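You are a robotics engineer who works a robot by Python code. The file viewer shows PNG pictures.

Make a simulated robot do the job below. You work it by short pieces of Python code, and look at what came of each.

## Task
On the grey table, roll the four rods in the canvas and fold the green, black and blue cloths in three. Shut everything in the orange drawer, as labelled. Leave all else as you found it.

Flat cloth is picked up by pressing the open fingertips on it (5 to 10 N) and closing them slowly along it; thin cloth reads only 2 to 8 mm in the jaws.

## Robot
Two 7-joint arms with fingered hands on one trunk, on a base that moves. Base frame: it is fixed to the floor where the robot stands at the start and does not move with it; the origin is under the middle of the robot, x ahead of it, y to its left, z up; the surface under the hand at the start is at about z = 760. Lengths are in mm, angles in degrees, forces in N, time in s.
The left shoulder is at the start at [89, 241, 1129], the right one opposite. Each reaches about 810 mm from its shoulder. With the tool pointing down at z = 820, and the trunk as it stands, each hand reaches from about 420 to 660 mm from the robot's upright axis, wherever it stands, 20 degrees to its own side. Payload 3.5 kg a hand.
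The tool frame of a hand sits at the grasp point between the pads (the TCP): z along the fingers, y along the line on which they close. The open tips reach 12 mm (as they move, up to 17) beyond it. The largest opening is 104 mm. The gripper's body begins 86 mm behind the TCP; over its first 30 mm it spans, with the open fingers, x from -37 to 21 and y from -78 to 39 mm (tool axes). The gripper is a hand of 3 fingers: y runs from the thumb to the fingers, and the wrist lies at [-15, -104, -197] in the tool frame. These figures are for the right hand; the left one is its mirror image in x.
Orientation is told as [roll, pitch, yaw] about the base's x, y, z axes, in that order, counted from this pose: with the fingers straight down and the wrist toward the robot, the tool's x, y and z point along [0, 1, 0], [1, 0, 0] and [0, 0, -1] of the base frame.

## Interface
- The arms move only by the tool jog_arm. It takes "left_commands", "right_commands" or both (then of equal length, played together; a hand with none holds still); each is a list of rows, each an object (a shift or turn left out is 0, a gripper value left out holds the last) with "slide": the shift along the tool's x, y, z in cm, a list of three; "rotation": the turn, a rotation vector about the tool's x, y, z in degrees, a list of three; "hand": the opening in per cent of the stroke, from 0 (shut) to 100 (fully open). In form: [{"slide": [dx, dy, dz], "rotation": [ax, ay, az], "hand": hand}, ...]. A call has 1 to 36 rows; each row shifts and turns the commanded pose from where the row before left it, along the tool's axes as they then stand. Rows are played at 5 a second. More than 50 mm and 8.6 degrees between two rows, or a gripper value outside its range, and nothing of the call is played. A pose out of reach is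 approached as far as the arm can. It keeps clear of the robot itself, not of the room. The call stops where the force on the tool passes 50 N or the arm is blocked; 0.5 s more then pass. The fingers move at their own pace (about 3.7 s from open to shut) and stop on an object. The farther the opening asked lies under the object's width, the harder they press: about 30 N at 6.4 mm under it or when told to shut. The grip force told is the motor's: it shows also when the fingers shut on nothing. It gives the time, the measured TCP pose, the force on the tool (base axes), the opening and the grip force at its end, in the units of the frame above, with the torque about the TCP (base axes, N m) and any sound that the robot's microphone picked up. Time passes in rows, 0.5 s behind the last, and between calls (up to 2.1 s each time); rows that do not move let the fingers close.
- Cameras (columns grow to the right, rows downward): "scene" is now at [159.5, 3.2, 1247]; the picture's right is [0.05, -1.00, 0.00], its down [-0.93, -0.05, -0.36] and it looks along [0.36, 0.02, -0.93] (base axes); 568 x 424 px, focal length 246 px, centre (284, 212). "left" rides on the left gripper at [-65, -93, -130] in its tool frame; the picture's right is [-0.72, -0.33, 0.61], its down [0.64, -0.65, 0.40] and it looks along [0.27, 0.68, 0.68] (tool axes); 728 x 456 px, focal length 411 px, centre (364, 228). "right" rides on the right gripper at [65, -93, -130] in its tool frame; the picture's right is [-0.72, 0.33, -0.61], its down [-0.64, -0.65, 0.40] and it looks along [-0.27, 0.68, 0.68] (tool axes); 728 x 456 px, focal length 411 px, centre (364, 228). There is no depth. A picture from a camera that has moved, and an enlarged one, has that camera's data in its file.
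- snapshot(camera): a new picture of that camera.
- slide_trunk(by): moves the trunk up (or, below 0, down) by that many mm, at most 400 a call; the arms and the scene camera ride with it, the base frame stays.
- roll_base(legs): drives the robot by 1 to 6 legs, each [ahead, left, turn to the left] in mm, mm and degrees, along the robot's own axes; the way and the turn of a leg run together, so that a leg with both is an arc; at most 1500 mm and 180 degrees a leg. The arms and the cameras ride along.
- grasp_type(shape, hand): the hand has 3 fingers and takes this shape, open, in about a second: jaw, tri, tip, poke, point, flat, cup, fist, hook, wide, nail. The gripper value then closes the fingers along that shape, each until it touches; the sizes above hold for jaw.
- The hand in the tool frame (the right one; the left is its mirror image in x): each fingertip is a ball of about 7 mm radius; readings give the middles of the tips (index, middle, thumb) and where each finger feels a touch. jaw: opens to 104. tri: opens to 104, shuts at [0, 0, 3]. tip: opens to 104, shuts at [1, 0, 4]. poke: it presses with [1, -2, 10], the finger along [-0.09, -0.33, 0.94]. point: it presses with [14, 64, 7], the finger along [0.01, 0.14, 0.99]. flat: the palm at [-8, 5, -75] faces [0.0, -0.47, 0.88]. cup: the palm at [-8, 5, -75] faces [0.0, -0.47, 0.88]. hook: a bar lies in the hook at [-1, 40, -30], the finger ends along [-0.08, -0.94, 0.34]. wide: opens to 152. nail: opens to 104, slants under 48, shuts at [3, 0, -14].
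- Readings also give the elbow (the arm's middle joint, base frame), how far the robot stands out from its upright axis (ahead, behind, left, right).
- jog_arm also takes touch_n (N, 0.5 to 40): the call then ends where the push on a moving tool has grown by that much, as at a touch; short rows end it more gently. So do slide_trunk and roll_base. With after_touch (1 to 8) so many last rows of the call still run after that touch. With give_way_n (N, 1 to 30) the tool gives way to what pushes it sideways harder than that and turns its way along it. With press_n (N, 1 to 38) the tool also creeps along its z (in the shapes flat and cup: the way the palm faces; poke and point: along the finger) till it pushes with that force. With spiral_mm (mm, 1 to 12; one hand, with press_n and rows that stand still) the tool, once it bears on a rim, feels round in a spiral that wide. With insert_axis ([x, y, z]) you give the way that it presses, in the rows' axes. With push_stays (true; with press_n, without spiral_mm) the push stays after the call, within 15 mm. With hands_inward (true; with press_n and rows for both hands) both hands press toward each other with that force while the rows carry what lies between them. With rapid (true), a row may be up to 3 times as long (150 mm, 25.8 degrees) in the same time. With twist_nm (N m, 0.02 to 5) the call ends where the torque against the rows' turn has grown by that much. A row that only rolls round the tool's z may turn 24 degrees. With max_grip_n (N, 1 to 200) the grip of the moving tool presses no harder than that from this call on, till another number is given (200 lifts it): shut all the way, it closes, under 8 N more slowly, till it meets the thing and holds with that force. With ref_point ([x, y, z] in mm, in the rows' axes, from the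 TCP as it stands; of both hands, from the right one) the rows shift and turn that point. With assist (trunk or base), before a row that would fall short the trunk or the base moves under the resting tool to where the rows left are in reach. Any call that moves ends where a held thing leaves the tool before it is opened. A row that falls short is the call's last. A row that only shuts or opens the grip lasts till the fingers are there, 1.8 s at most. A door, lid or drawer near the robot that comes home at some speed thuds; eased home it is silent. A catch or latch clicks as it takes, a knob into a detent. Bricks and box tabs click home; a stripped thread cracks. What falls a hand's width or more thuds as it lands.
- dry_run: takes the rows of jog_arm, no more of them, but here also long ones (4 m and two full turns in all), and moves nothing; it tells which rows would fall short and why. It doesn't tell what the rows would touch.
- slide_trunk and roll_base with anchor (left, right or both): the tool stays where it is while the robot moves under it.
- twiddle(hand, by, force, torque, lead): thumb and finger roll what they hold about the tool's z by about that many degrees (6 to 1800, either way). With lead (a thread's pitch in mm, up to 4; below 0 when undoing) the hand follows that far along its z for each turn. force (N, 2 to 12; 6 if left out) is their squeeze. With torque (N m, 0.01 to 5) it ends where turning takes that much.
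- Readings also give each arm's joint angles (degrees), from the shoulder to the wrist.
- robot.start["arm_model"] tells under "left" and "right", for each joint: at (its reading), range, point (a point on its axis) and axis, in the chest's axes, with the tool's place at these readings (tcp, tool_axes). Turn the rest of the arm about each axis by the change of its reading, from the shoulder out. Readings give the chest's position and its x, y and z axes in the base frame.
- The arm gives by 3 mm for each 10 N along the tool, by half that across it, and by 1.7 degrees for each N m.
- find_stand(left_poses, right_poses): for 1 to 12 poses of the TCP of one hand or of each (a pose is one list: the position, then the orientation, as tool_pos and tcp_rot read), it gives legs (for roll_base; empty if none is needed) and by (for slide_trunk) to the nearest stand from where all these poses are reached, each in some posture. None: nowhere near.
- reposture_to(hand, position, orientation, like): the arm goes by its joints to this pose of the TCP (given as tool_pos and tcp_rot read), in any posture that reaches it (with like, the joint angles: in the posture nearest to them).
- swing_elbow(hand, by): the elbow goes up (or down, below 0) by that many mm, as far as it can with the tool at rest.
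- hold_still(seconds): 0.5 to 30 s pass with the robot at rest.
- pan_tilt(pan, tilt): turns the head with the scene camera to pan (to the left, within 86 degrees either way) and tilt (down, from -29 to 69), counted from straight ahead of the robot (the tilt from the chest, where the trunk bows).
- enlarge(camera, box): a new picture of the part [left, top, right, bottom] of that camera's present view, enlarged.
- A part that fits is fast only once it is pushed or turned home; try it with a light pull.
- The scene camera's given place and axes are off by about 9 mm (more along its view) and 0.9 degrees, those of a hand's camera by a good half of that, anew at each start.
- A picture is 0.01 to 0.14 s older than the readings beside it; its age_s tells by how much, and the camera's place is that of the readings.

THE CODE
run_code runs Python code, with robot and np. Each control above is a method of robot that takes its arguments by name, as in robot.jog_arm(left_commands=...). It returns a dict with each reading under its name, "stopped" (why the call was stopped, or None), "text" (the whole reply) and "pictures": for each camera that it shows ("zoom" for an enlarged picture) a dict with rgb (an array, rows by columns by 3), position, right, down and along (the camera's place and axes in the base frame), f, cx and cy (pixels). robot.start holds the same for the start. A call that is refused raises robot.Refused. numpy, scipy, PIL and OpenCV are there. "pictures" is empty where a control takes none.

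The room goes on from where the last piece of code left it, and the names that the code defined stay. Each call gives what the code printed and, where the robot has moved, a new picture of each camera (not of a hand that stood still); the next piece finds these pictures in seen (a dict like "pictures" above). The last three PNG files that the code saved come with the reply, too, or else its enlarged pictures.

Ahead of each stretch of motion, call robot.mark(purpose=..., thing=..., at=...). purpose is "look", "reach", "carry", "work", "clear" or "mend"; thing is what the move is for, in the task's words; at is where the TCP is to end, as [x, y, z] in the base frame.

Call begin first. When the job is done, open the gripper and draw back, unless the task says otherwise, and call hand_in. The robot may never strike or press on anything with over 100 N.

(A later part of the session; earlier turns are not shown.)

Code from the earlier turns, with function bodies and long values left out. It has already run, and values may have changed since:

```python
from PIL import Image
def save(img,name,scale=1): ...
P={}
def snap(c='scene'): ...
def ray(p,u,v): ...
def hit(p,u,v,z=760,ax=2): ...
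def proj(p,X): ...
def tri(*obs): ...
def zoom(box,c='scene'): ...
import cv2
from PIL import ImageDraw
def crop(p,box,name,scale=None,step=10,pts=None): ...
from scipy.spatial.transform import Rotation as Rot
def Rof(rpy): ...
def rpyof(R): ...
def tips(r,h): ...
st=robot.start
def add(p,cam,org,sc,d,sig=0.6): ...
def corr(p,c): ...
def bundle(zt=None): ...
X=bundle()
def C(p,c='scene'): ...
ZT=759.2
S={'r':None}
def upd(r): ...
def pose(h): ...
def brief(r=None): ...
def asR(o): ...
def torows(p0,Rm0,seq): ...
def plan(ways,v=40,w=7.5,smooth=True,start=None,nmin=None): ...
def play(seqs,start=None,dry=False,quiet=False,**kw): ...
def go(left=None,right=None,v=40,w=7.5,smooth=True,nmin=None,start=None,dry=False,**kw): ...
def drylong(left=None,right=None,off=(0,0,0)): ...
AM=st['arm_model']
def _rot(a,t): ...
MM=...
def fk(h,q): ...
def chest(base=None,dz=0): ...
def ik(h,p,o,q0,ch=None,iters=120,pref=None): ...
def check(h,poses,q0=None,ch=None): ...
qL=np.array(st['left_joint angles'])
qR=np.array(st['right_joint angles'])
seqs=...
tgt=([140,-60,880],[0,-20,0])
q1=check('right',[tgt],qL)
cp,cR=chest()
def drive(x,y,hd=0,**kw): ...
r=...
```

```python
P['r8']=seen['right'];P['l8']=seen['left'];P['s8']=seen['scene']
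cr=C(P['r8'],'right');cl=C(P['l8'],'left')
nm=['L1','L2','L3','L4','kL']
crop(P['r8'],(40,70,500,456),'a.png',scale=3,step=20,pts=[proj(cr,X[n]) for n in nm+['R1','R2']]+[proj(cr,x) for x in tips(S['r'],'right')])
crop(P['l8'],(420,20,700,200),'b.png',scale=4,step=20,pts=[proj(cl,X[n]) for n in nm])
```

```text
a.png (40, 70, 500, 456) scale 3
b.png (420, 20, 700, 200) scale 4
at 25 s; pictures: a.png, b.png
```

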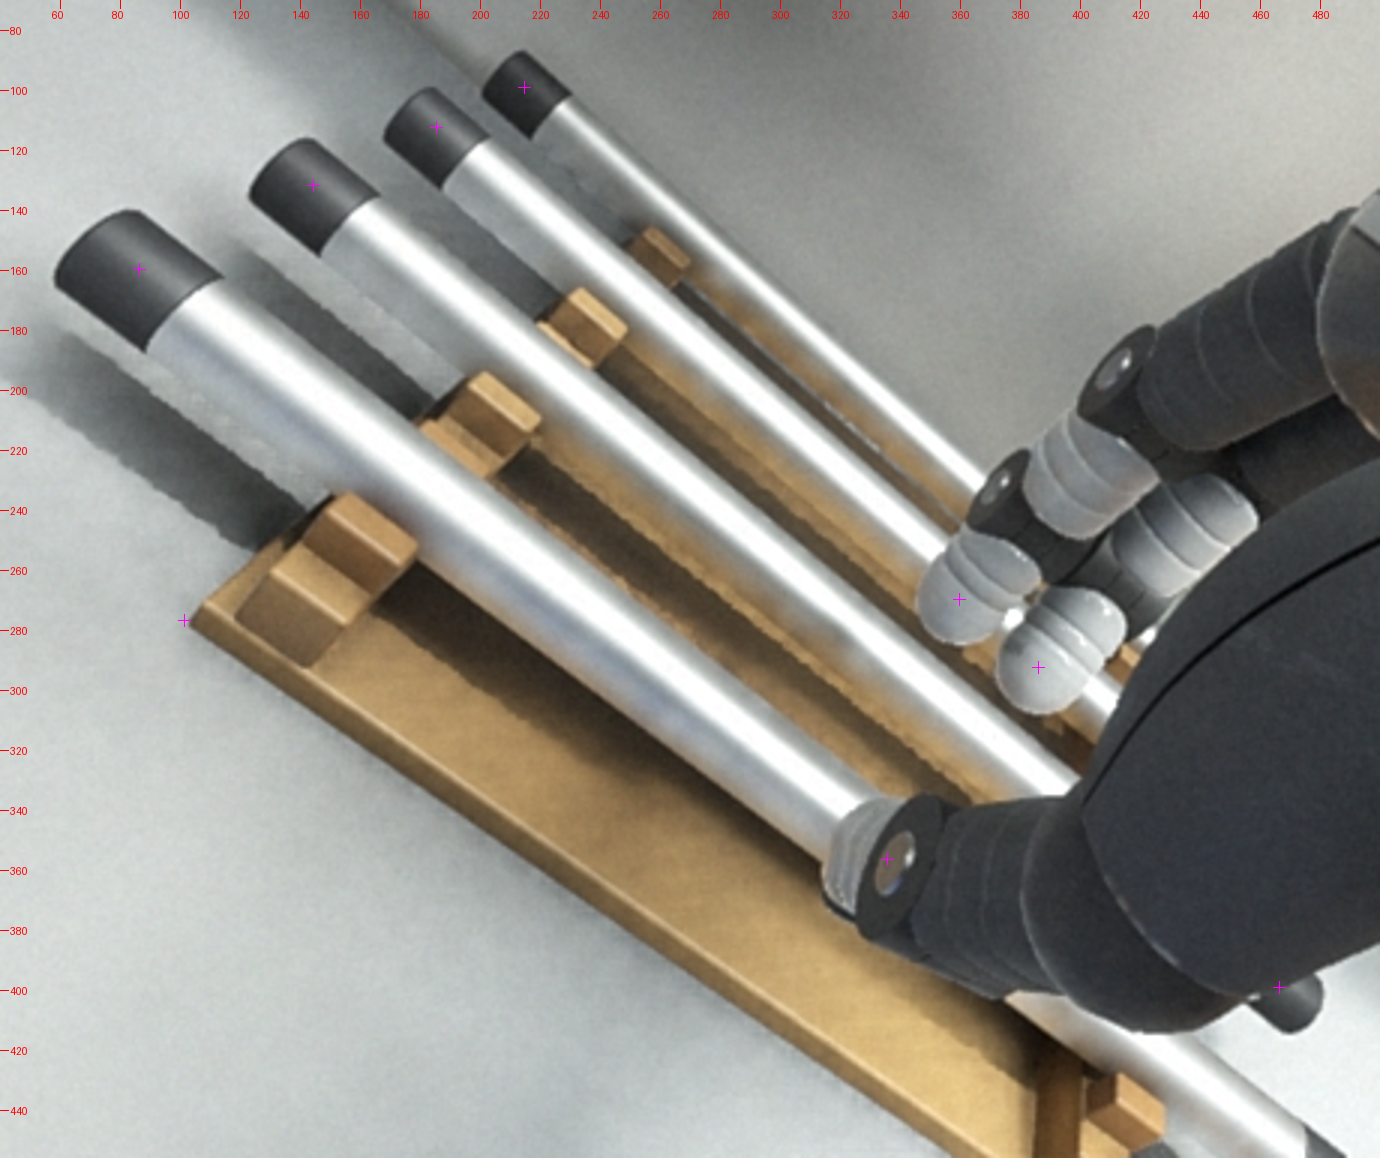

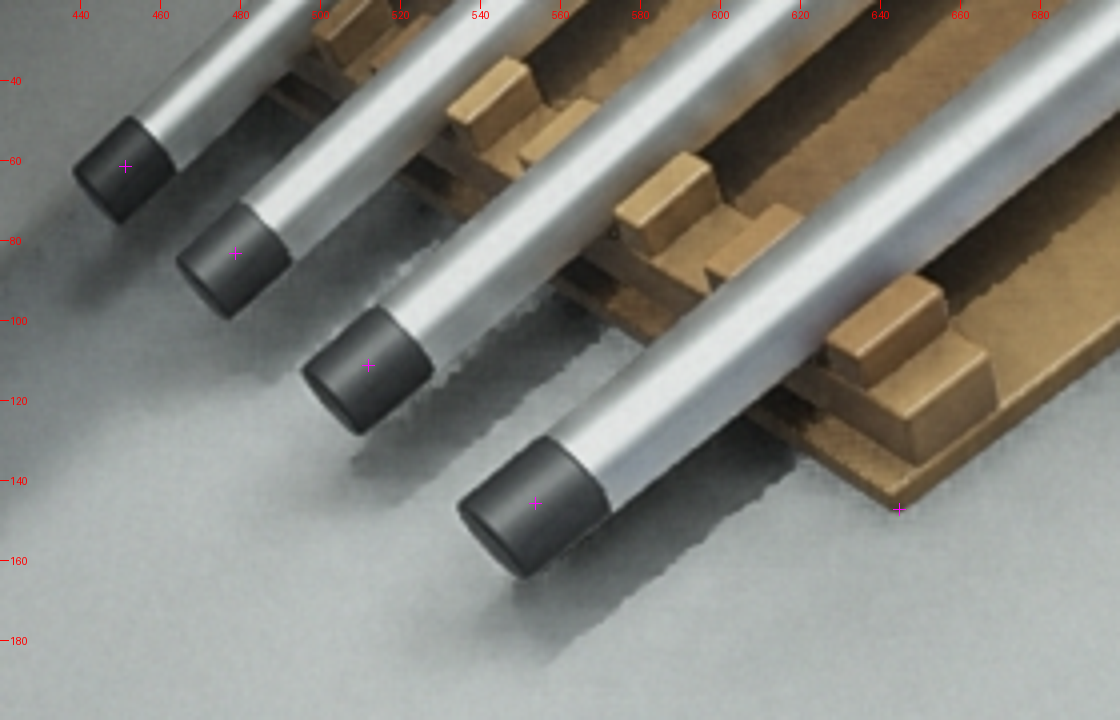

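```python
def hold(h,g,n=2,**kw):
    rows=[{'hand':float(g/104*100)}]+[{} for _ in range(n-1)]
    hs=[h] if isinstance(h,str) else h
    return upd(robot.jog_arm(**{x+'_commands':rows for x in hs},**kw))
def tcp_for(pt,o,tool=(0,0,4.3)): return np.array(pt,float)-asR(o)@np.array(tool,float)
o=[0,-20,0]
g=tcp_for([541.8,66,786.6],o)
r=go(right=[(g,o,26)],v=12,touch_n=None) if False else go(right=[(g,o,26)],v=12)
r=hold('right',0,1,max_grip_n=15);brief();print(r['right_fingertips'])
robot.mark(purpose='carry',thing='first rod',at=[440,-152,772])
r=go(right=[(g+[-4,0,28],o,None),([445,-120,815],[0,-5,0],None),([440,-152,785],[0,0,0],None)],v=[14,40,20])
print(r['right_fingertips'])
```

```text
t 25.9 stopped None base [-58.5, 47.3, 0.3] trunk [-227.0, 527.0]
  left [479.8, 289.5, 849.9] [0.0, 0.0, 0.4] F [0.1, 0.2, -0.3] w 103.5 g 0.1 q [44.2, 40.9, -32.7, 116.2, 30.8, -88.0, 41.0] el [178.0, 473.0, 943.0]
  right [540.3, 65.2, 789.9] [-0.2, -20.0, 0.2] F [0.3, -0.5, 0.2] w 25.5 g 0.0 q [48.9, 3.3, -59.4, 86.8, -15.6, -74.7, 62.5] el [229.0, -186.0, 899.0]
   > right joints allow a turn about the tool's z of: [50.0, -140.0]
t 27.1 stopped None base [-58.5, 47.3, 0.3] trunk [-227.0, 527.0]
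  left [479.7, 289.5, 849.9] [0.0, 0.0, 0.4] F [-0.1, 0.3, -0.4] w 103.5 g 0.0 q [44.1, 40.9, -32.7, 116.2, 30.8, -88.0, 41.0] el [178.0, 473.0, 943.0]
  right [540.0, 65.2, 790.1] [-0.1, -20.0, 0.2] F [0.1, -0.4, 0.6] w 9.9 g 15.1 q [48.9, 3.3, -59.4, 86.9, -15.5, -74.7, 62.5] el [229.0, -186.0, 899.0]
   > left_mean force: [-0.1, 0.23, -0.29]
   > right_mean force: [0.41, -0.42, 0.94]
   > right_touch: [[6.2, 8.3, 5.0], [-10.5, 6.9, 4.9], [0.2, -7.3, 5.2]]
   > right joints allow a turn about the tool's z of: [50.0, -140.0]
[[6.2, 11.7, 3.5], [-11.0, 11.7, 4.3], [0.2, -12.3, 3.3]]
t 29.6 stopped None base [-58.5, 47.3, 0.3] trunk [-227.0, 527.0]
  left [479.7, 289.6, 849.8] [0.0, 0.0, 0.4] F [0.3, -0.1, -0.3] w 103.5 g 0.0 q [44.2, 40.9, -32.7, 116.2, 30.9, -88.0, 41.0] el [178.0, 473.0, 943.0]
  right [438.9, -151.3, 785.2] [-0.1, -0.1, -0.2] F [0.1, 0.3, -0.2] w 9.7 g 15.4 q [34.4, 38.3, -39.2, 120.9, 18.2, -84.9, 48.9] el [152.0, -366.0, 911.0]
   > right_touch: [[5.8, 8.5, 4.6], [-9.7, 7.3, 4.7], [-0.1, -7.0, 4.9]]
   > right joints allow a turn about the tool's z of: [70.0, -220.0]
[[5.0, 12.6, 3.6], [-11.0, 11.7, 4.3], [0.4, -10.7, 3.7]]
at 30 s; pictures: scene, right
```

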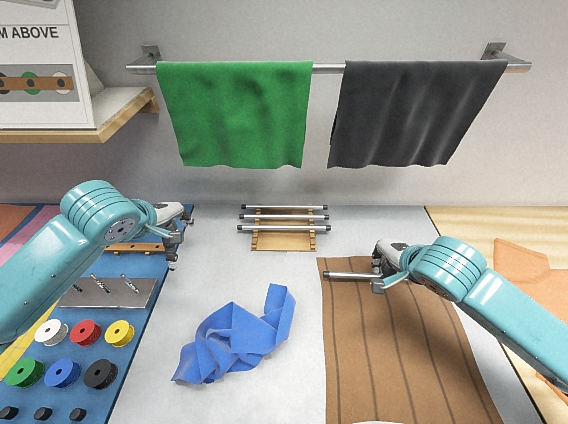

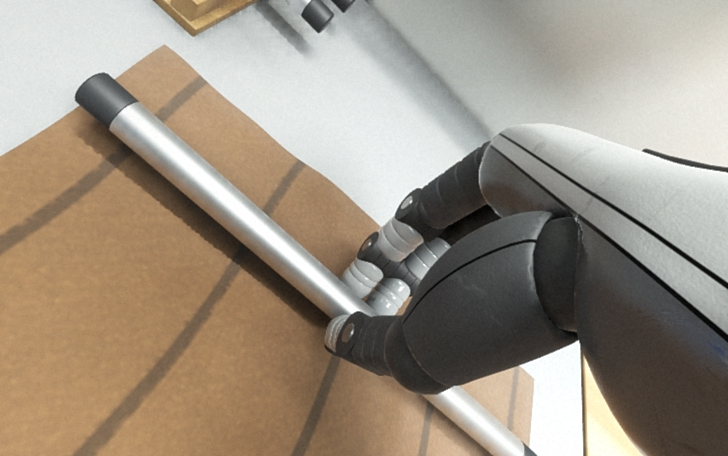

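```python
P['r9']=seen['right'];cr=C(P['r9'],'right')
for uv in[(0,156),(70,114),(165,45),(250,120),(330,180),(520,366),(533,378)]: print(uv,hit(cr,*uv,ZT+1.5))
p,Rm=pose('right')
for z in(779,781,783): print('cap',z,hit(cr,106,100,z),'other',hit(cr,527,452,z))
def contour(p,mask,z):
    m=cv2.morphologyEx(mask.astype(np.uint8),cv2.MORPH_CLOSE,np.ones((5,5),np.uint8))
    cs,_=cv2.findContours(m,cv2.RETR_EXTERNAL,cv2.CHAIN_APPROX_NONE);c=max(cs,key=cv2.contourArea)[:,0]+0.5
    return np.array([hit(p,u,v,z) for u,v in c])
def topview(p,z=None,xr=(130,710),yr=(-380,360),res=1.0,name=None,grid=50,pts=None):
    z=ZT+1 if z is None else z
    xs=np.arange(xr[1],xr[0],-res)-res/2;ys=np.arange(yr[1],yr[0],-res)-res/2
    Y,Xx=np.meshgrid(ys,xs);D=np.stack([Xx,Y,np.full_like(Y,z)],-1)-p['position'];zz=D@p['along'];zz[zz<1]=1e-3
    u=p['cx']+p['f']*(D@p['right'])/zz-.5;v=p['cy']+p['f']*(D@p['down'])/zz-.5
    im=Image.fromarray(cv2.remap(np.asarray(p['rgb']).astype(np.uint8),u.astype(np.float32),v.astype(np.float32),cv2.INTER_CUBIC))
    d=ImageDraw.Draw(im)
    gx=range(int(np.ceil(xr[0]/grid))*grid,xr[1],grid);gy=range(int(np.ceil(yr[0]/grid))*grid,yr[1],grid)
    for x in gx:
        d.text((2,(xr[1]-x)/res-5),str(x),fill=(255,0,0))
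        for y in gy:
            a,b=(yr[1]-y)/res,(xr[1]-x)/res;d.line([(a-2,b),(a+2,b)],fill=(255,0,0));d.line([(a,b-2),(a,b+2)],fill=(255,0,0))
    for y in gy: d.text(((yr[1]-y)/res-10,2),str(y),fill=(255,0,0))
    for q in (pts if pts is not None else []):
        a,b=(yr[1]-q[1])/res,(xr[1]-q[0])/res;d.ellipse([a-4,b-4,a+4,b+4],outline=(255,255,0))
    if name: im.save(name)
    return im
topview(C(P['s0']),res=0.6,name='a.png')
```

```text
(0, 156) [414.6 -22.1 760.7]
(70, 114) [442.9 -21.7 760.7]
(165, 45) [503.6 -16.2 760.7]
(250, 120) [504.1 -65.8 760.7]
(330, 180) [ 510.9 -116.3  760.7]
(520, 366) [ 501.3 -285.6  760.7]
(533, 378) [ 501.  -299.4  760.7]
cap 779 [444.8 -31.1 779. ] other [ 440.5 -272.   779. ]
cap 781 [443.3 -32.  781. ] other [ 439.1 -269.2  781. ]
cap 783 [441.9 -32.8 783. ] other [ 437.7 -266.4  783. ]
at 30 s; pictures: a.png
```

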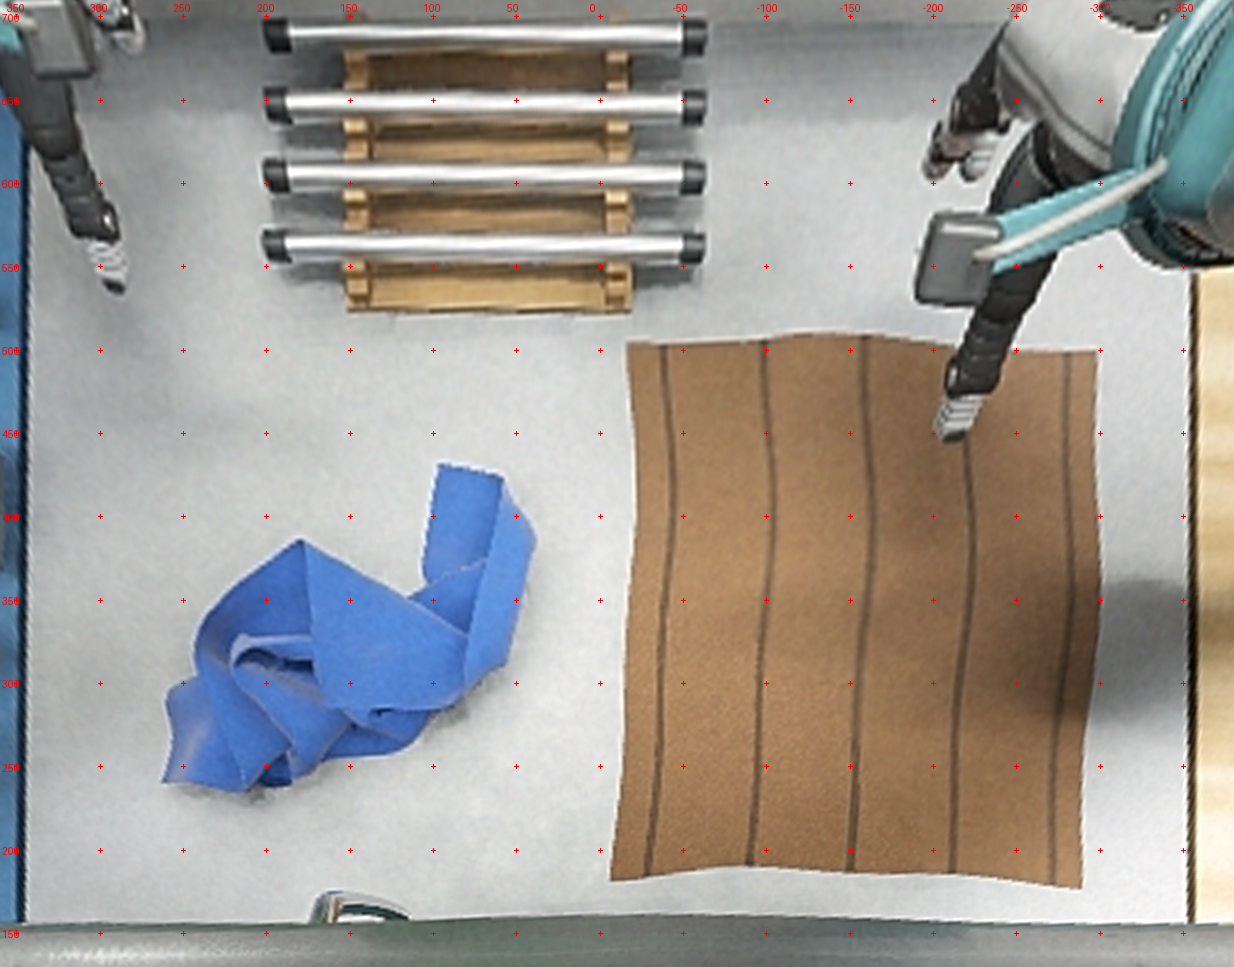

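```python
o0=[0,0,0]
r=go(right=[([441,-159,777],o0,None),([441,-159,768],o0,None)],v=[6,1.5],touch_n=3)
print(r['right_fingertips'])
```

```text
t 31.4 stopped stopped in row 7 (right hand): the force on the tool changed by as much as was asked; the commanded pose now lies on the row's line, as far along as the tool got base [-58.5, 47.3, 0.3] trunk [-227.0, 527.0]
  left [479.7, 289.5, 849.8] [0.0, 0.0, 0.4] F [0.3, 0.2, -0.3] w 103.5 g 0.0 q [44.2, 40.9, -32.7, 116.2, 30.9, -88.0, 41.0] el [178.0, 473.0, 943.0]
  right [441.6, -158.8, 773.7] [-0.1, -0.2, -0.3] F [-0.5, 0.0, 0.8] w 9.9 g 14.8 q [33.2, 39.1, -39.0, 119.2, 17.9, -82.0, 48.3] el [147.0, -370.0, 910.0]
   > right_touch: [[6.5, 7.6, 4.2], [-10.3, 6.9, 5.4], [-0.3, -7.0, 5.6]]
   > right joints allow a turn about the tool's z of: [50.0, -220.0]
   > stopped in row 7 (right hand): the force on the tool changed by as much as was asked; the commanded pose now lies on the row's line, as far along as the tool got
[[5.0, 12.6, 3.6], [-11.0, 11.7, 4.3], [0.4, -10.7, 3.7]]
at 31 s; pictures: scene, right
```

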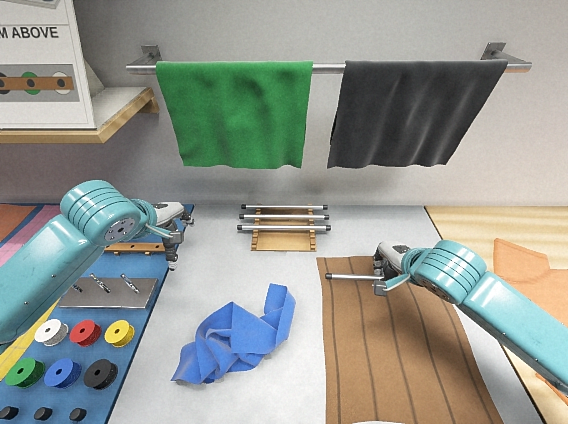

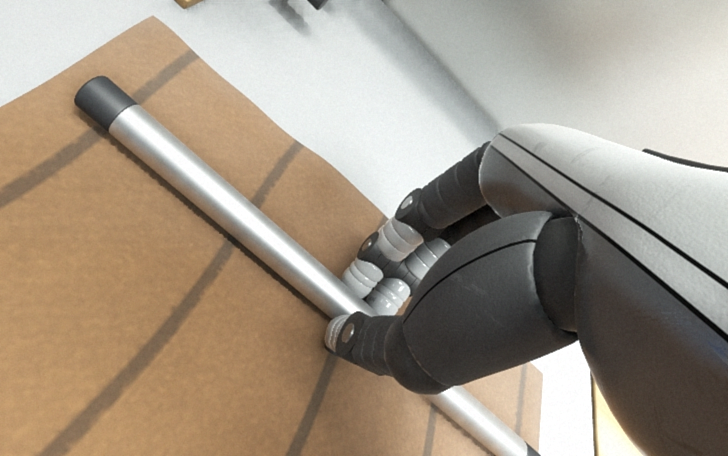

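```python
def fetch(xr,name,xd,pitch=-20,xfrom=None):
    o=[0,pitch,0];g=tcp_for([xr,66,786.6],o)
    p,_=pose('right')
    robot.mark(purpose='reach',thing=name,at=g.tolist())
    r=go(right=[(p+[0,0,22],o0,None),([p[0]+15,-110,820],[0,-5,0],26),(g+[-12,-10,36],o,26),(g+[-5,0,14],o,26),(g,o,26)],v=[12,40,42,18,9],quiet=True)
    print('at rod',r['right_tool_pos'],r['right_ft_force'],r['stopped'])
    r=hold('right',0,1,max_grip_n=15);print('w',r['right_width'],r['right_ft_force'],r.get('right_touch'))
    return g,o
robot.mark(purpose='clear',thing='first rod',at=[441,-159,796])
r=hold('right',19,1)
g,o=fetch(581.5,'second rod',409)
```

```text
at rod [578.9, 67.2, 791.7] [0.0, -0.1, 0.0] None
w 5.9 [1.4, 0.0, 2.0] [[5.6, 5.4, 5.8], [-12.0, 6.0, 5.0], [-0.3, -7.0, 5.1]]
at 36 s; pictures: scene, right
```

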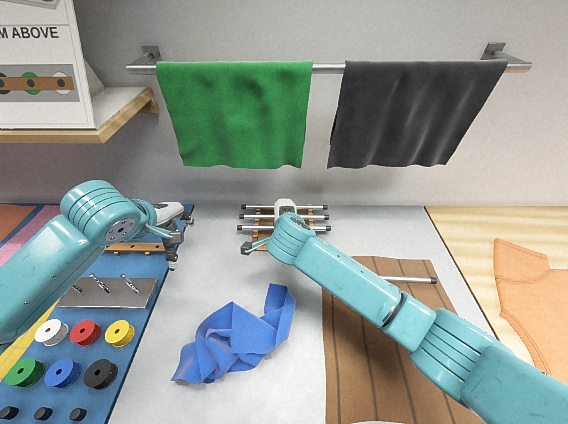

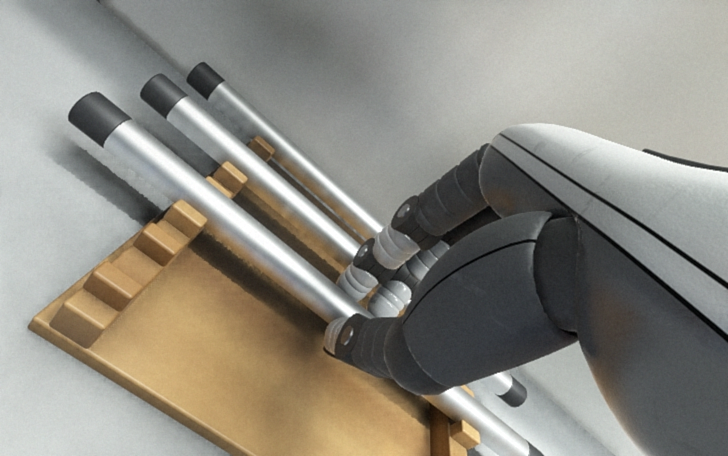

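```python
brief();print(S['r']['right_fingertips'],tips(S['r'],'right'))
P['r10']=seen['right'];cr=C(P['r10'],'right')
crop(P['r10'],(40,40,500,456),'a.png',scale=3,step=20,pts=[proj(cr,X[n]) for n in ['L2','L3','L4','kL','R2','R3']]+[proj(cr,x) for x in tips(S['r'],'right')])
```

```text
t 36.4 stopped None base [-58.5, 47.3, 0.3] trunk [-227.0, 527.0]
  left [479.7, 289.5, 849.9] [0.0, 0.0, 0.4] F [0.3, 0.5, -0.1] w 103.5 g 0.2 q [44.1, 40.9, -32.7, 116.2, 30.8, -88.0, 41.0] el [178.0, 473.0, 943.0]
  right [579.4, 67.0, 792.3] [0.4, -19.7, 0.1] F [1.4, 0.0, 2.0] w 5.9 g 14.9 q [52.4, 0.0, -55.8, 76.7, -13.6, -68.4, 60.2] el [244.0, -169.0, 914.0]
   > left_mean force: [0.22, 0.64, -0.43]
   > right_mean force: [0.48, -0.05, 0.68]
   > right_touch: [[5.6, 5.4, 5.8], [-12.0, 6.0, 5.0], [-0.3, -7.0, 5.1]]
   > right joints allow a turn about the tool's z of: [60.0, -110.0]
[[6.3, 10.7, 4.8], [-10.9, 11.3, 4.0], [-0.4, -12.2, 2.9]] [[591.1  73.4 791.4]
 [591.4  56.1 792.3]
 [568.9  66.6 785.5]]
a.png (40, 40, 500, 456) scale 3
at 36 s; pictures: a.png
```

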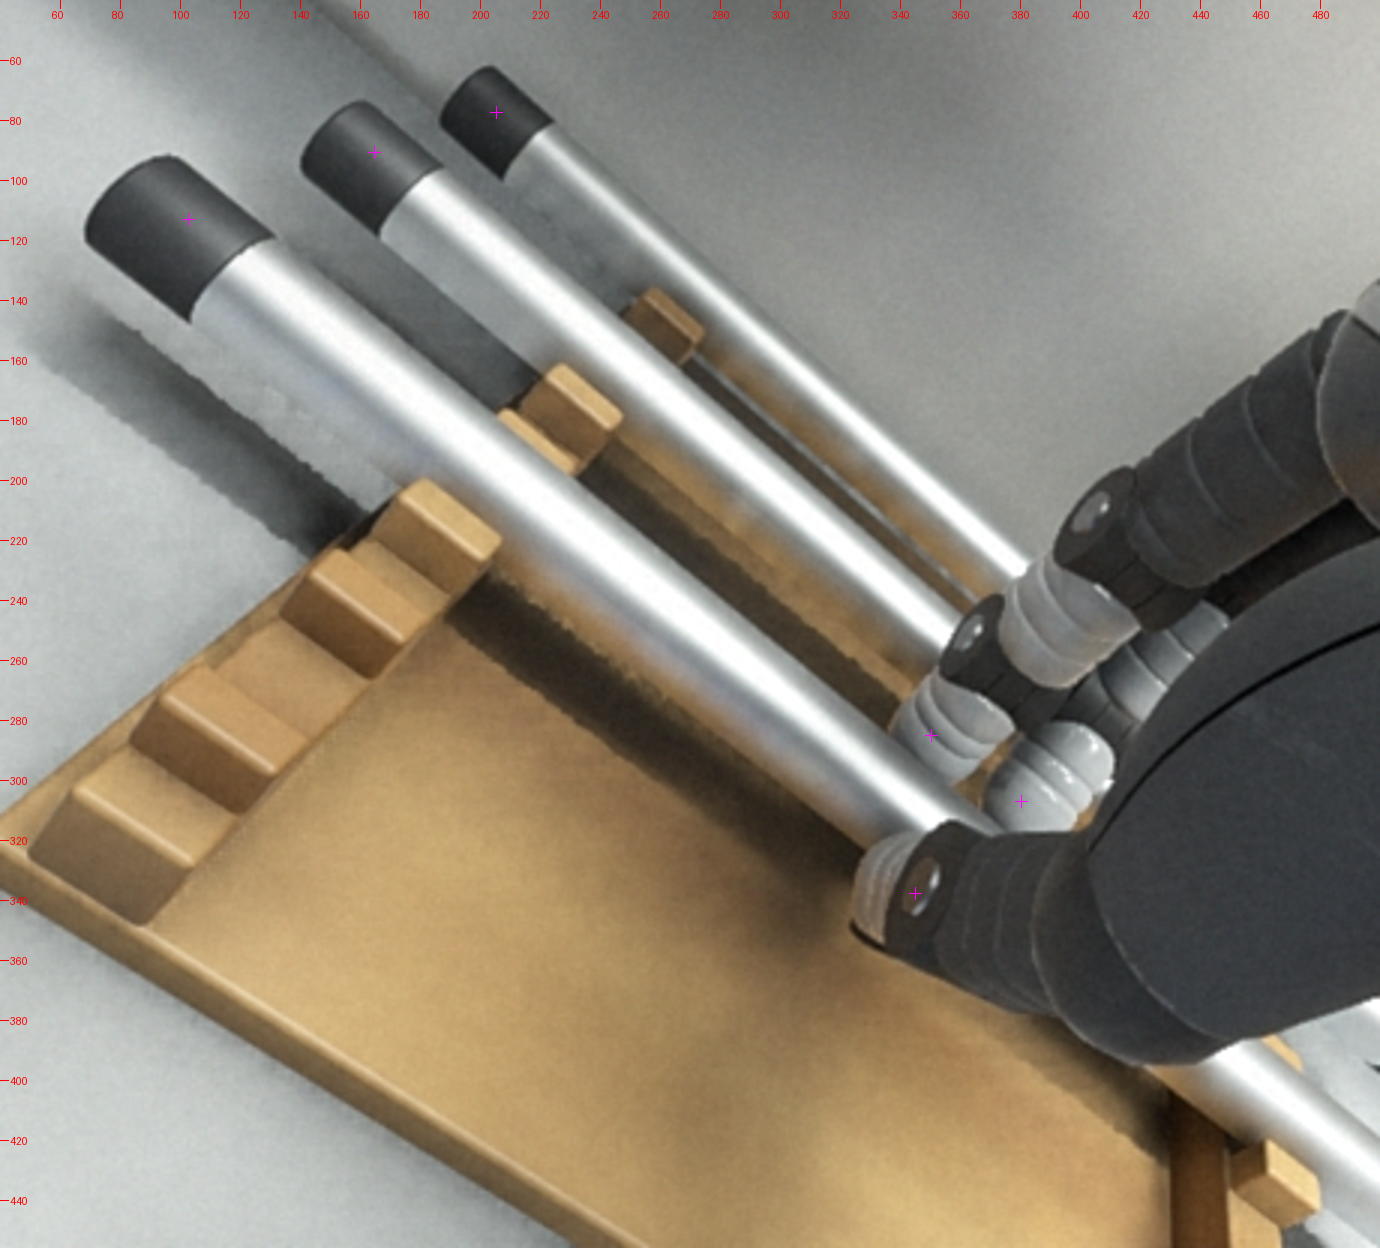

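```python
robot.mark(purpose='mend',thing='second rod',at=[580.5,67,789.3])
p,Rm=pose('right')
r=upd(robot.jog_arm(right_commands=[{'hand':17},{'slide':[0,0,0.28]},{},{'hand':0}],max_grip_n=15))
print(r['right_tool_pos'],r['right_width'],r['right_ft_force'],r.get('right_touch'),r['right_fingertips'])
def lay(name,xd,o):
    robot.mark(purpose='carry',thing=name,at=[xd,-159,774])
    g,_=pose('right')
    r=go(right=[(g+[-4,0,30],o,None),([xd+12,-125,818],[0,-5,0],None),([xd,-159,792],o0,None),([xd,-159,779],o0,None)],v=[14,40,25,8],quiet=True)
    print('over',r['right_tool_pos'],r['right_width'],r['stopped'])
    if r['stopped']: return r
    r=go(right=[([xd,-159,769],o0,None)],v=1.5,touch_n=3,quiet=True)
    print('down',r['right_tool_pos'],r['right_ft_force'],r['stopped'])
    return r
if r['right_width']>7: lay('second rod',410,[0,-20,0])
```

```text
[579.9, 66.8, 788.4] 8.0 [0.2, -0.3, -0.7] [[5.9, 8.4, 4.5], [-10.2, 7.5, 4.3], [-0.5, -7.3, 2.6]] [[5.2, 11.8, 3.9], [-10.4, 13.4, 3.7], [-0.4, -12.2, 2.9]]
over [410.0, -159.2, 778.7] 7.8 None
down [410.3, -159.3, 776.4] [-0.2, -0.3, 1.0] stopped in row 4 (right hand): the force on the tool changed by as much as was asked; the commanded pose now lies on the row's line, as far along as the tool got
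at 43 s; pictures: scene, right
```

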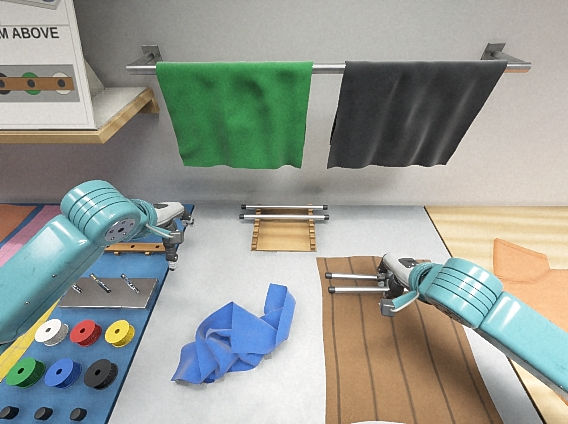

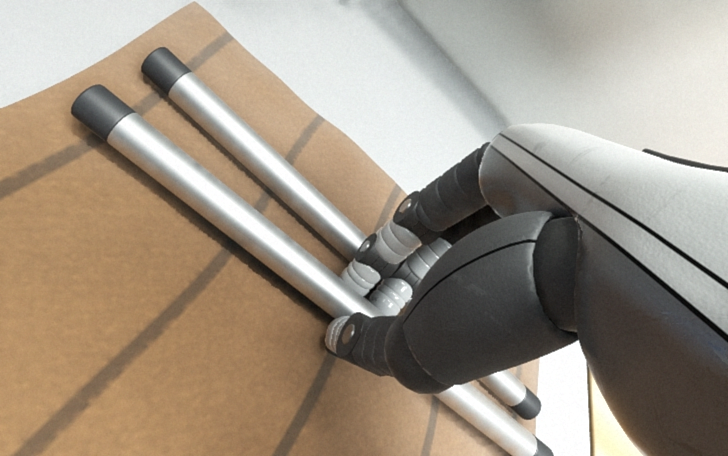

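```python
def fetch(xr,name,pitch=-20):
    o=[0,pitch,0];g=tcp_for([xr,66,786.2],o,(0,0,2.6))
    p,_=pose('right')
    robot.mark(purpose='reach',thing=name,at=g.tolist())
    r=go(right=[(p+[0,0,22],o0,None),([p[0]+20,-115,825],[0,-5,0],26),(g+[-14,-10,38],o,26),(g+[-5,0,14],o,26),(g,o,26)],v=[12,40,42,18,9],quiet=True)
    print('at rod',g,r['right_tool_pos'],r['right_ft_force'],r['stopped'])
    r=hold('right',0,1,max_grip_n=15);print('w',r['right_width'],r['right_ft_force'],r.get('right_touch'))
    return r,o
robot.mark(purpose='clear',thing='second rod',at=[410,-159,798])
r=hold('right',17,1)
r,o=fetch(620.7,'third rod',-22)
if r['right_width']>7: lay('third rod',380,o)
```

```text
at rod [619.7  66.  788.6] [619.1, 66.8, 786.7] [-0.4, -0.1, -0.1] None
w 9.1 [0.1, -0.1, -0.7] [[6.4, 8.6, 3.1], [-10.7, 7.6, 2.2], [0.4, -5.3, 2.2]]
over [380.4, -159.4, 778.7] 9.1 None
down [380.6, -159.3, 776.8] [0.2, 0.1, 0.8] stopped in row 4 (right hand): the force on the tool changed by as much as was asked; the commanded pose now lies on the row's line, as far along as the tool got
at 53 s; pictures: scene, right
```

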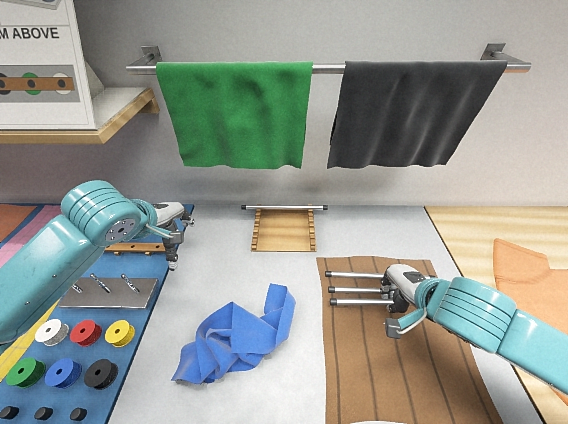

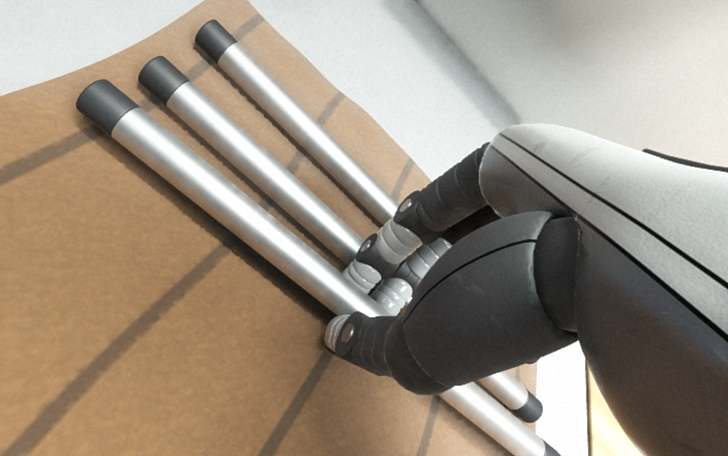

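```python
cr=C(seen['right'],'right')
for uv in[(215,40),(164,77),(107,106)]: print(hit(cr,*uv,768))
p8,R8=np.array([530.2,67,821.6]),Rof([-0.1,-20,0.2]);c8=C(P['r8'],'right')
def toolhit(cam,p,Rm,u,v,xt):
    o,d=ray(cam,u,v);o=Rm.T@(o-p);d=Rm.T@d;return o+d*(xt-o[0])/d[0]
for n,uv,xt in[('DIP',(373,232),14),('PIP',(411,192),15),('MCP',(490,150),15),('thumbIP',(338,358),9)]: print(n,toolhit(c8,p8,R8,*uv,xt))
print('wall',hit(c8,90,0,ZT),hit(c8,200,95,ZT),hit(c8,500,385,ZT))
```

```text
[452.7 -39.  768. ]
[414.  -41.4 768. ]
[385.5 -39.9 768. ]
DIP [ 14.   29.  -10.2]
PIP [ 15.   41.2 -30.4]
MCP [ 15.   32.9 -71.7]
thumbIP [  9.  -31.7 -17. ]
wall [704.6 294.2 759.2] [707.8 203.3 759.2] [ 671.8 -148.7  759.2]
at 53 s; pictures: none, as the robot has not moved
```

```python
robot.mark(purpose='clear',thing='third rod',at=[380,-159,798])
r=go(right=[([380.3,-159.3,775.5],o0,17)],quiet=True)
r=hold('right',17,1)
def fetch4(xr,name,pitch):
    o=[0,pitch,0];g=tcp_for([xr,66,786.2],o,(0,0,3.2))
    p,_=pose('right')
    robot.mark(purpose='reach',thing=name,at=g.tolist())
    r=go(right=[(p+[0,0,22],o0,None),([p[0]+30,-115,828],[0,-8,0],25),(g+[-22,-10,36],o,25),(g+[-8,0,13],o,25),(g,o,25)],v=[12,40,42,18,9],quiet=True)
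    print('at rod',g,r['right_tool_pos'],r['right_ft_force'],r['stopped'])
    r=hold('right',0,1,max_grip_n=15);print('w',r['right_width'],r['right_ft_force'],r.get('right_touch'))
    return r,o
r,o=fetch4(661.2,'fourth rod',-35)
if r['right_width']>7:
    xd=352
    robot.mark(purpose='carry',thing='fourth rod',at=[xd,-159,774])
    g,_=pose('right')
    r=go(right=[(g+[-8,0,30],o,None),([440,-130,830],[0,-12,0],None),([xd+4,-159,805],[0,-3,0],None),([xd,-159,779],o0,None)],v=[14,42,30,10])
```

```text
at rod [659.4  66.  788.8] [659.3, 66.0, 788.1] [-1.0, -0.1, 1.6] None
w 12.7 [-0.4, 0.3, -0.4] [[5.8, 7.6, 2.6], [-10.2, 6.6, 2.5], [0.1, -7.9, 2.2]]
t 61.8 stopped None base [-58.5, 47.3, 0.3] trunk [-228.0, 526.0]
  left [479.7, 289.5, 849.9] [0.0, 0.0, 0.4] F [-0.2, 0.5, 0.0] w 103.5 g 0.1 q [44.1, 40.9, -32.7, 116.1, 30.8, -87.9, 40.9] el [178.0, 473.0, 944.0]
  right [352.4, -159.2, 777.5] [0.3, -0.5, 0.0] F [-0.2, 0.2, 0.2] w 12.3 g 15.0 q [37.4, 56.1, -59.1, 137.2, 14.7, -82.0, 71.2] el [131.0, -430.0, 968.0]
   > right_touch: [[6.4, 6.0, 3.0], [-10.1, 8.7, 4.0], [0.0, -7.0, 2.2]]
   > right joints allow a turn about the tool's z of: [40.0, -250.0]
at 62 s; pictures: scene, right
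```

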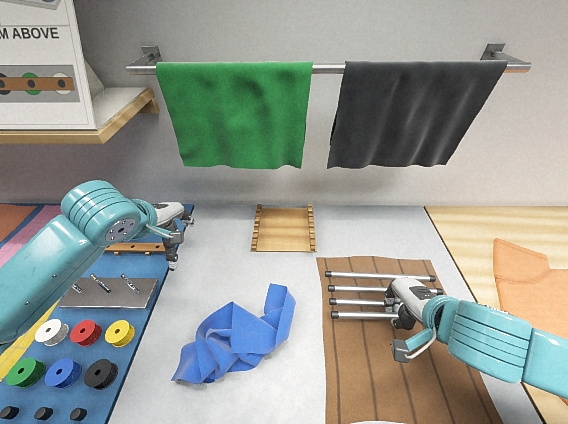

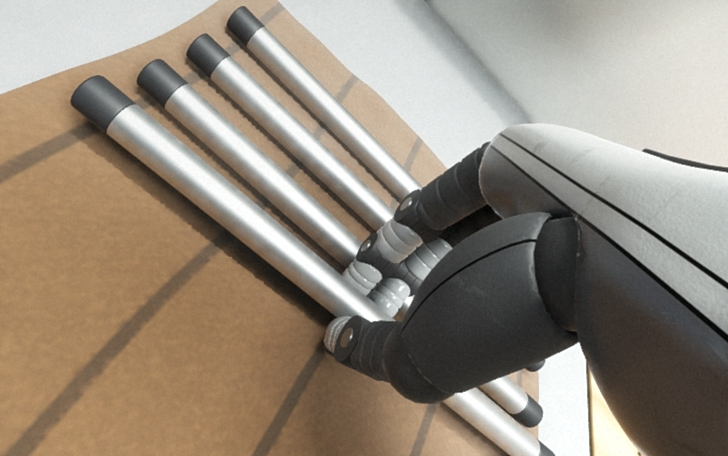

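```python
robot.mark(purpose='carry',thing='fourth rod',at=[378,-159,774])
r=go(right=[([360,-159,777],o0,None),([378,-159,777],o0,None)],v=4,quiet=True)
print(r['right_tool_pos'],r['right_ft_force'])
r=go(right=[([377,-159,770],o0,None)],v=1.5,touch_n=3,quiet=True)
print(r['right_tool_pos'],r['right_ft_force'],r['stopped'])
robot.mark(purpose='clear',thing='fourth rod',at=[372,-190,850])
r=hold('right',18,1)
p,_=pose('right')
r=go(right=[(p+[-1,0,22],o0,None),([400,-245,850],[0,0,0],40)],v=[10,35])
```

```text
[378.5, -159.1, 777.4] [-0.7, -0.1, -0.1]
[378.7, -159.0, 776.8] [-0.1, -0.3, 0.9] stopped in row 3 (right hand): the force on the tool changed by as much as was asked; the commanded pose now lies on the row's line, as far along as the tool got
t 67.2 stopped None base [-58.5, 47.3, 0.3] trunk [-228.0, 526.0]
  left [479.7, 289.7, 849.8] [0.0, 0.0, 0.4] F [0.0, 0.8, -0.2] w 103.5 g 0.0 q [44.0, 40.9, -32.7, 116.1, 30.8, -87.8, 40.9] el [178.0, 473.0, 944.0]
  right [400.3, -245.5, 849.7] [0.3, 0.5, 0.0] F [0.7, 0.3, 0.0] w 39.0 g 0.0 q [44.4, 71.5, -45.9, 132.7, 40.8, -71.8, 59.1] el [114.0, -473.0, 1045.0]
   > right joints allow a turn about the tool's z of: [110.0, -220.0]
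at 67 s; pictures: scene, right
```

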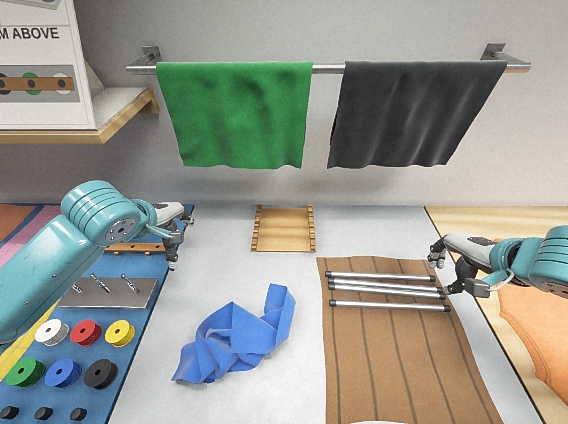

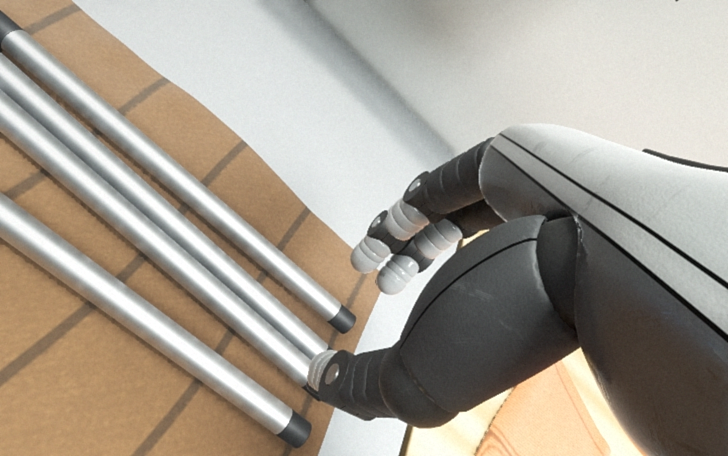

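```python
z=zoom([305,235,475,335]);cz=C(z)
topview(cz,z=768.5,xr=(330,540),yr=(-330,10),res=0.3,name='a.png',grid=20)
for b in([-80,-60],[-100,-80],[-120,-80]):
    print(b)
    check('left',[([485,-55,772],[0,0,0]),([370,-55,790],[0,-45,0]),([330,-55,790],[0,-30,0]),([485,-55,772],[0,0,-15])],None,chest(b))
    check('right',[([485,-260,772],[0,0,0]),([370,-260,790],[0,-45,0]),([330,-260,790],[0,-30,0])],None,chest(b))
```

```text
[-80, -60]
l [485 -55 772] [0. 0. 0.] q [ 64.  11. -71.  87.  18. -82.  68.] err 0 0 elb [254. 209. 954.] wr [381. -40. 969.]
l [370 -55 790] [  0. -45.   0.] q [ 12.  10. -61. 110. -70. -65.  74.] err 0 0 elb [ 27. 207. 829.] wr [157. -40. 856.]
l [330 -55 790] [  0. -30.   0.] q [  5.   5. -57. 121. -56. -71.  54.] err 0 0 elb [-10. 182. 828.] wr [141. -40. 909.]
l [485 -55 772] [  0.   0. -15.] q [ 57.  12. -61.  89.  19. -76.  46.] err 0 0 elb [234. 217. 931.] wr [388. -13. 969.]
r [ 485 -260  772] [0. 0. 0.] q [ 57.  42. -62. 103.  28. -71.  57.] err 0 0 elb [ 193. -483.  971.] wr [ 381. -275.  969.]
r [ 370 -260  790] [  0. -45.   0.] q [  4.  46. -48. 127. -61. -58.  90.] err 0 0 elb [   2. -503.  904.] wr [ 157. -275.  856.]
r [ 330 -260  790] [  0. -30.   0.] q [ -3.  45. -39. 139. -38. -62.  69.] err 0 0 elb [ -24. -501.  904.] wr [ 141. -275.  909.]
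[-100, -80]
l [485 -55 772] [0. 0. 0.] q [ 64.  12. -69.  85.  19. -79.  64.] err 0 0 elb [234. 198. 956.] wr [381. -40. 969.]
l [370 -55 790] [  0. -45.   0.] q [ 14.  13. -60. 111. -66. -64.  74.] err 0 0 elb [ 20. 203. 832.] wr [157. -40. 856.]
l [330 -55 790] [  0. -30.   0.] q [  7.   8. -53. 121. -52. -70.  53.] err 0 0 elb [-17. 176. 828.] wr [141. -40. 909.]
l [485 -55 772] [  0.   0. -15.] q [ 58.  13. -59.  86.  21. -73.  42.] err 0 0 elb [217. 205. 936.] wr [388. -13. 969.]
r [ 485 -260  772] [0. 0. 0.] q [ 59.  37. -63.  98.  28. -71.  57.] err 0 0 elb [ 191. -481.  969.] wr [ 381. -275.  969.]
r [ 370 -260  790] [  0. -45.   0.] q [  8.  41. -49. 124. -58. -58.  86.] err 0 0 elb [  -2. -503.  888.] wr [ 157. -275.  856.]
r [ 330 -260  790] [  0. -30.   0.] q [  1.  38. -39. 136. -35. -63.  63.] err 0 0 elb [ -33. -493.  881.] wr [ 141. -275.  909.]
[-120, -80]
l [485 -55 772] [0. 0. 0.] q [ 65.  11. -68.  79.  21. -76.  62.] err 0 0 elb [220. 189. 963.] wr [381. -40. 969.]
l [370 -55 790] [  0. -45.   0.] q [ 18.  13. -59. 108. -63. -64.  75.] err 0 0 elb [ 19. 203. 835.] wr [157. -40. 856.]
l [330 -55 790] [  0. -30.   0.] q [ 10.   8. -52. 119. -48. -70.  53.] err 0 0 elb [-17. 177. 828.] wr [141. -40. 909.]
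l [485 -55 772] [  0.   0. -15.] q [ 60.  12. -60.  80.  24. -70.  41.] err 0 0 elb [206. 198. 946.] wr [388. -13. 969.]
r [ 485 -260  772] [0. 0. 0.] q [ 61.  34. -62.  92.  29. -69.  54.] err 0 0 elb [ 180. -470.  970.] wr [ 381. -275.  969.]
r [ 370 -260  790] [  0. -45.   0.] q [ 11.  40. -49. 121. -56. -56.  85.] err 0 0 elb [ -10. -498.  884.] wr [ 157. -275.  856.]
r [ 330 -260  790] [  0. -30.   0.] q [  5.  37. -39. 133. -32. -62.  62.] err 0 0 elb [ -36. -489.  878.] wr [ 141. -275.  909.]
at 67 s; pictures: a.png
```

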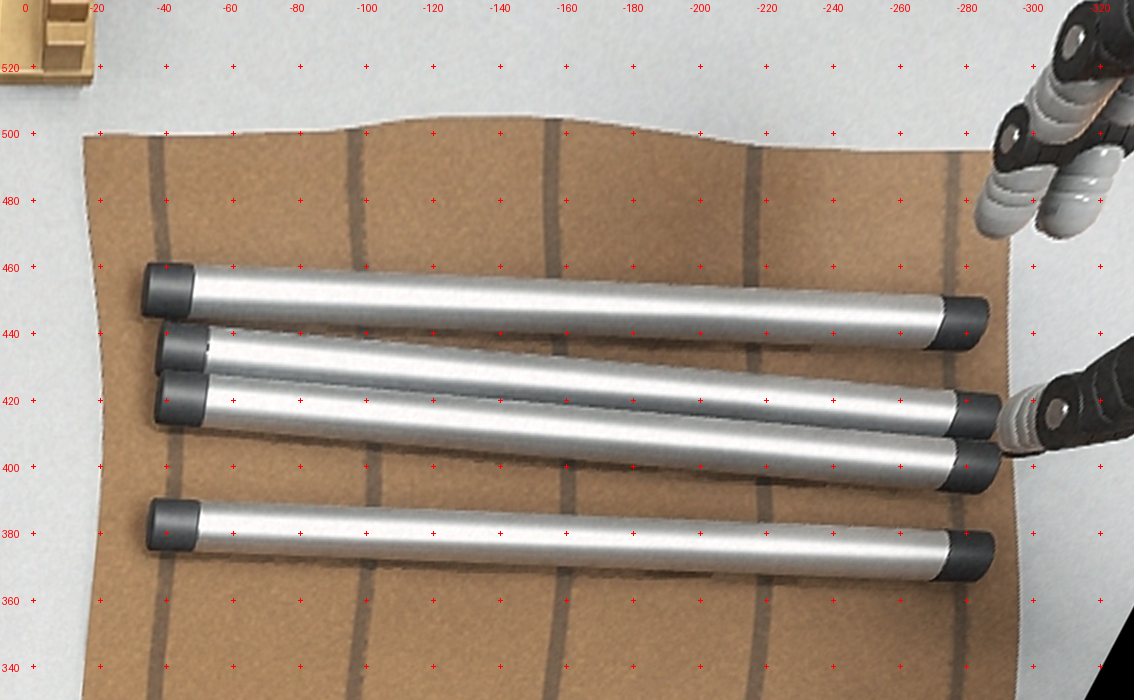

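```python
robot.mark(purpose='reach',thing='far edge of the canvas',at=[487,-55,776])
r=drive(-110,-80,anchor='right');brief()
yL,yR=-55,-262
r=go(left=[([470,20,845],o0,16),([488,yL,800],o0,16)],right=[([460,-258,835],o0,16),([484,yR,800],o0,16)],v=[30,20],nmin=[11,5],max_grip_n=200)
print(r['left_fingertips'],r['right_fingertips'])
```

```text
t 70.7 stopped None base [-111.5, -82.1, 0.3] trunk [-228.0, 526.0]
  left [428.2, 161.6, 849.9] [0.0, 0.0, 0.4] F [-0.2, 0.0, 0.0] w 103.5 g 0.1 q [44.0, 40.9, -32.7, 116.1, 30.8, -87.8, 40.9] el [126.0, 345.0, 944.0]
  right [400.0, -245.7, 849.2] [0.3, 0.5, 0.0] F [0.5, -0.3, -0.2] w 39.0 g 0.1 q [57.1, 40.5, -55.2, 121.8, 30.1, -91.7, 61.3] el [169.0, -499.0, 972.0]
t 74.3 stopped None base [-111.5, -82.2, 0.3] trunk [-228.0, 526.0]
  left [487.6, -54.9, 800.4] [0.1, 0.1, -0.1] F [-0.5, 0.7, 0.1] w 15.4 g 0.0 q [57.1, 5.6, -52.0, 83.5, 10.8, -84.7, 50.0] el [207.0, 167.0, 933.0]
  right [484.0, -261.7, 799.6] [0.2, 0.1, 0.0] F [0.6, 0.4, 0.1] w 15.2 g 0.1 q [58.2, 35.0, -55.6, 98.3, 28.7, -75.8, 51.2] el [184.0, -475.0, 965.0]
   > left joints allow a turn about the tool's z of: [100.0, -70.0]
   > right joints allow a turn about the tool's z of: [120.0, -120.0]
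[[-5.7, 15.2, 3.5], [10.8, 15.3, 3.8], [0.9, -16.0, 3.1]] [[6.4, 15.2, 4.3], [-10.8, 15.0, 3.5], [0.2, -15.7, 3.2]]
at 74 s; pictures: scene, right, left
```

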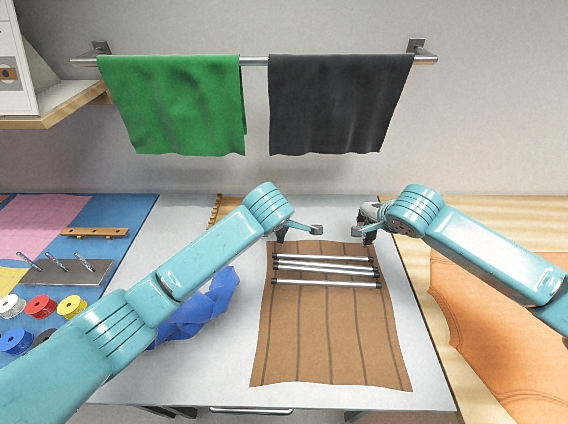

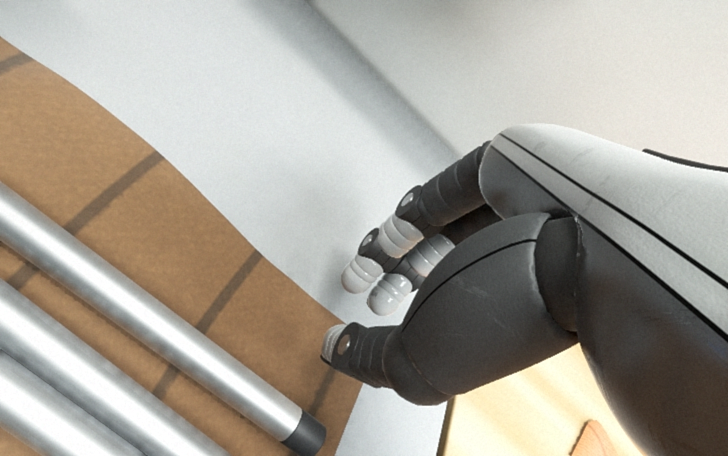

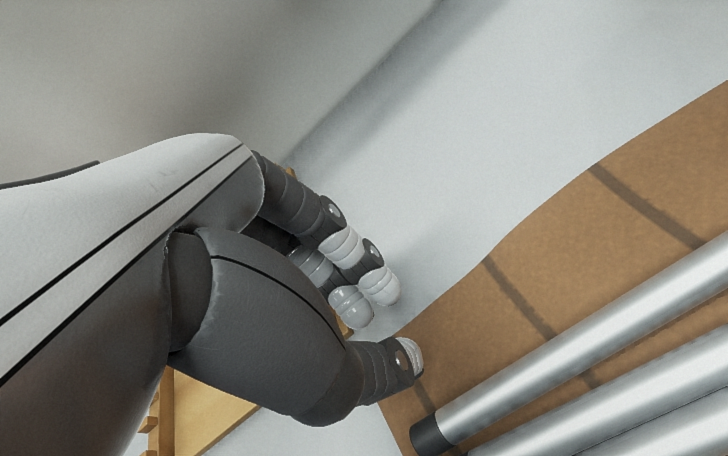

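```python
r=go(left=[([488,yL,778],o0,16),([477,yL,777.5],o0,32)],right=[([484,yR,778],o0,16),([473.5,yR,777.5],o0,32)],v=[10,3],smooth=False,quiet=True)
print(r['left_tool_pos'],r['right_tool_pos'],r['left_ft_force'],r['right_ft_force'],r['left_width'])
rows=[{} for _ in range(5)]
r=upd(robot.jog_arm(left_commands=rows,right_commands=rows,press_n=6));brief()
```

```text
[477.4, -55.9, 778.1] [474.1, -261.8, 778.0] [0.6, 0.6, -0.3] [0.4, -0.4, 0.1] 30.8
t 77.2 stopped None base [-111.5, -82.2, 0.3] trunk [-228.0, 526.0]
  left [477.6, -55.9, 772.2] [0.0, -0.2, -0.1] F [0.3, 1.0, 6.5] w 32.5 g 0.0 q [53.6, 6.1, -53.2, 83.3, 8.2, -81.6, 51.4] el [195.0, 169.0, 919.0]
  right [474.8, -261.8, 771.9] [-0.2, -0.2, 0.0] F [-0.3, -0.5, 7.0] w 31.9 g 0.0 q [54.8, 34.9, -56.5, 97.9, 25.1, -73.1, 52.5] el [173.0, -474.0, 953.0]
   > left_mean force: [0.26, 0.73, 3.58]
   > right_mean force: [0.28, -0.24, 3.3]
   > right_touch: [-, -, [1.5, -30.5, 6.2]]
   > left joints allow a turn about the tool's z of: [100.0, -70.0]
   > right joints allow a turn about the tool's z of: [120.0, -120.0]
at 77 s; pictures: scene, right, left
```

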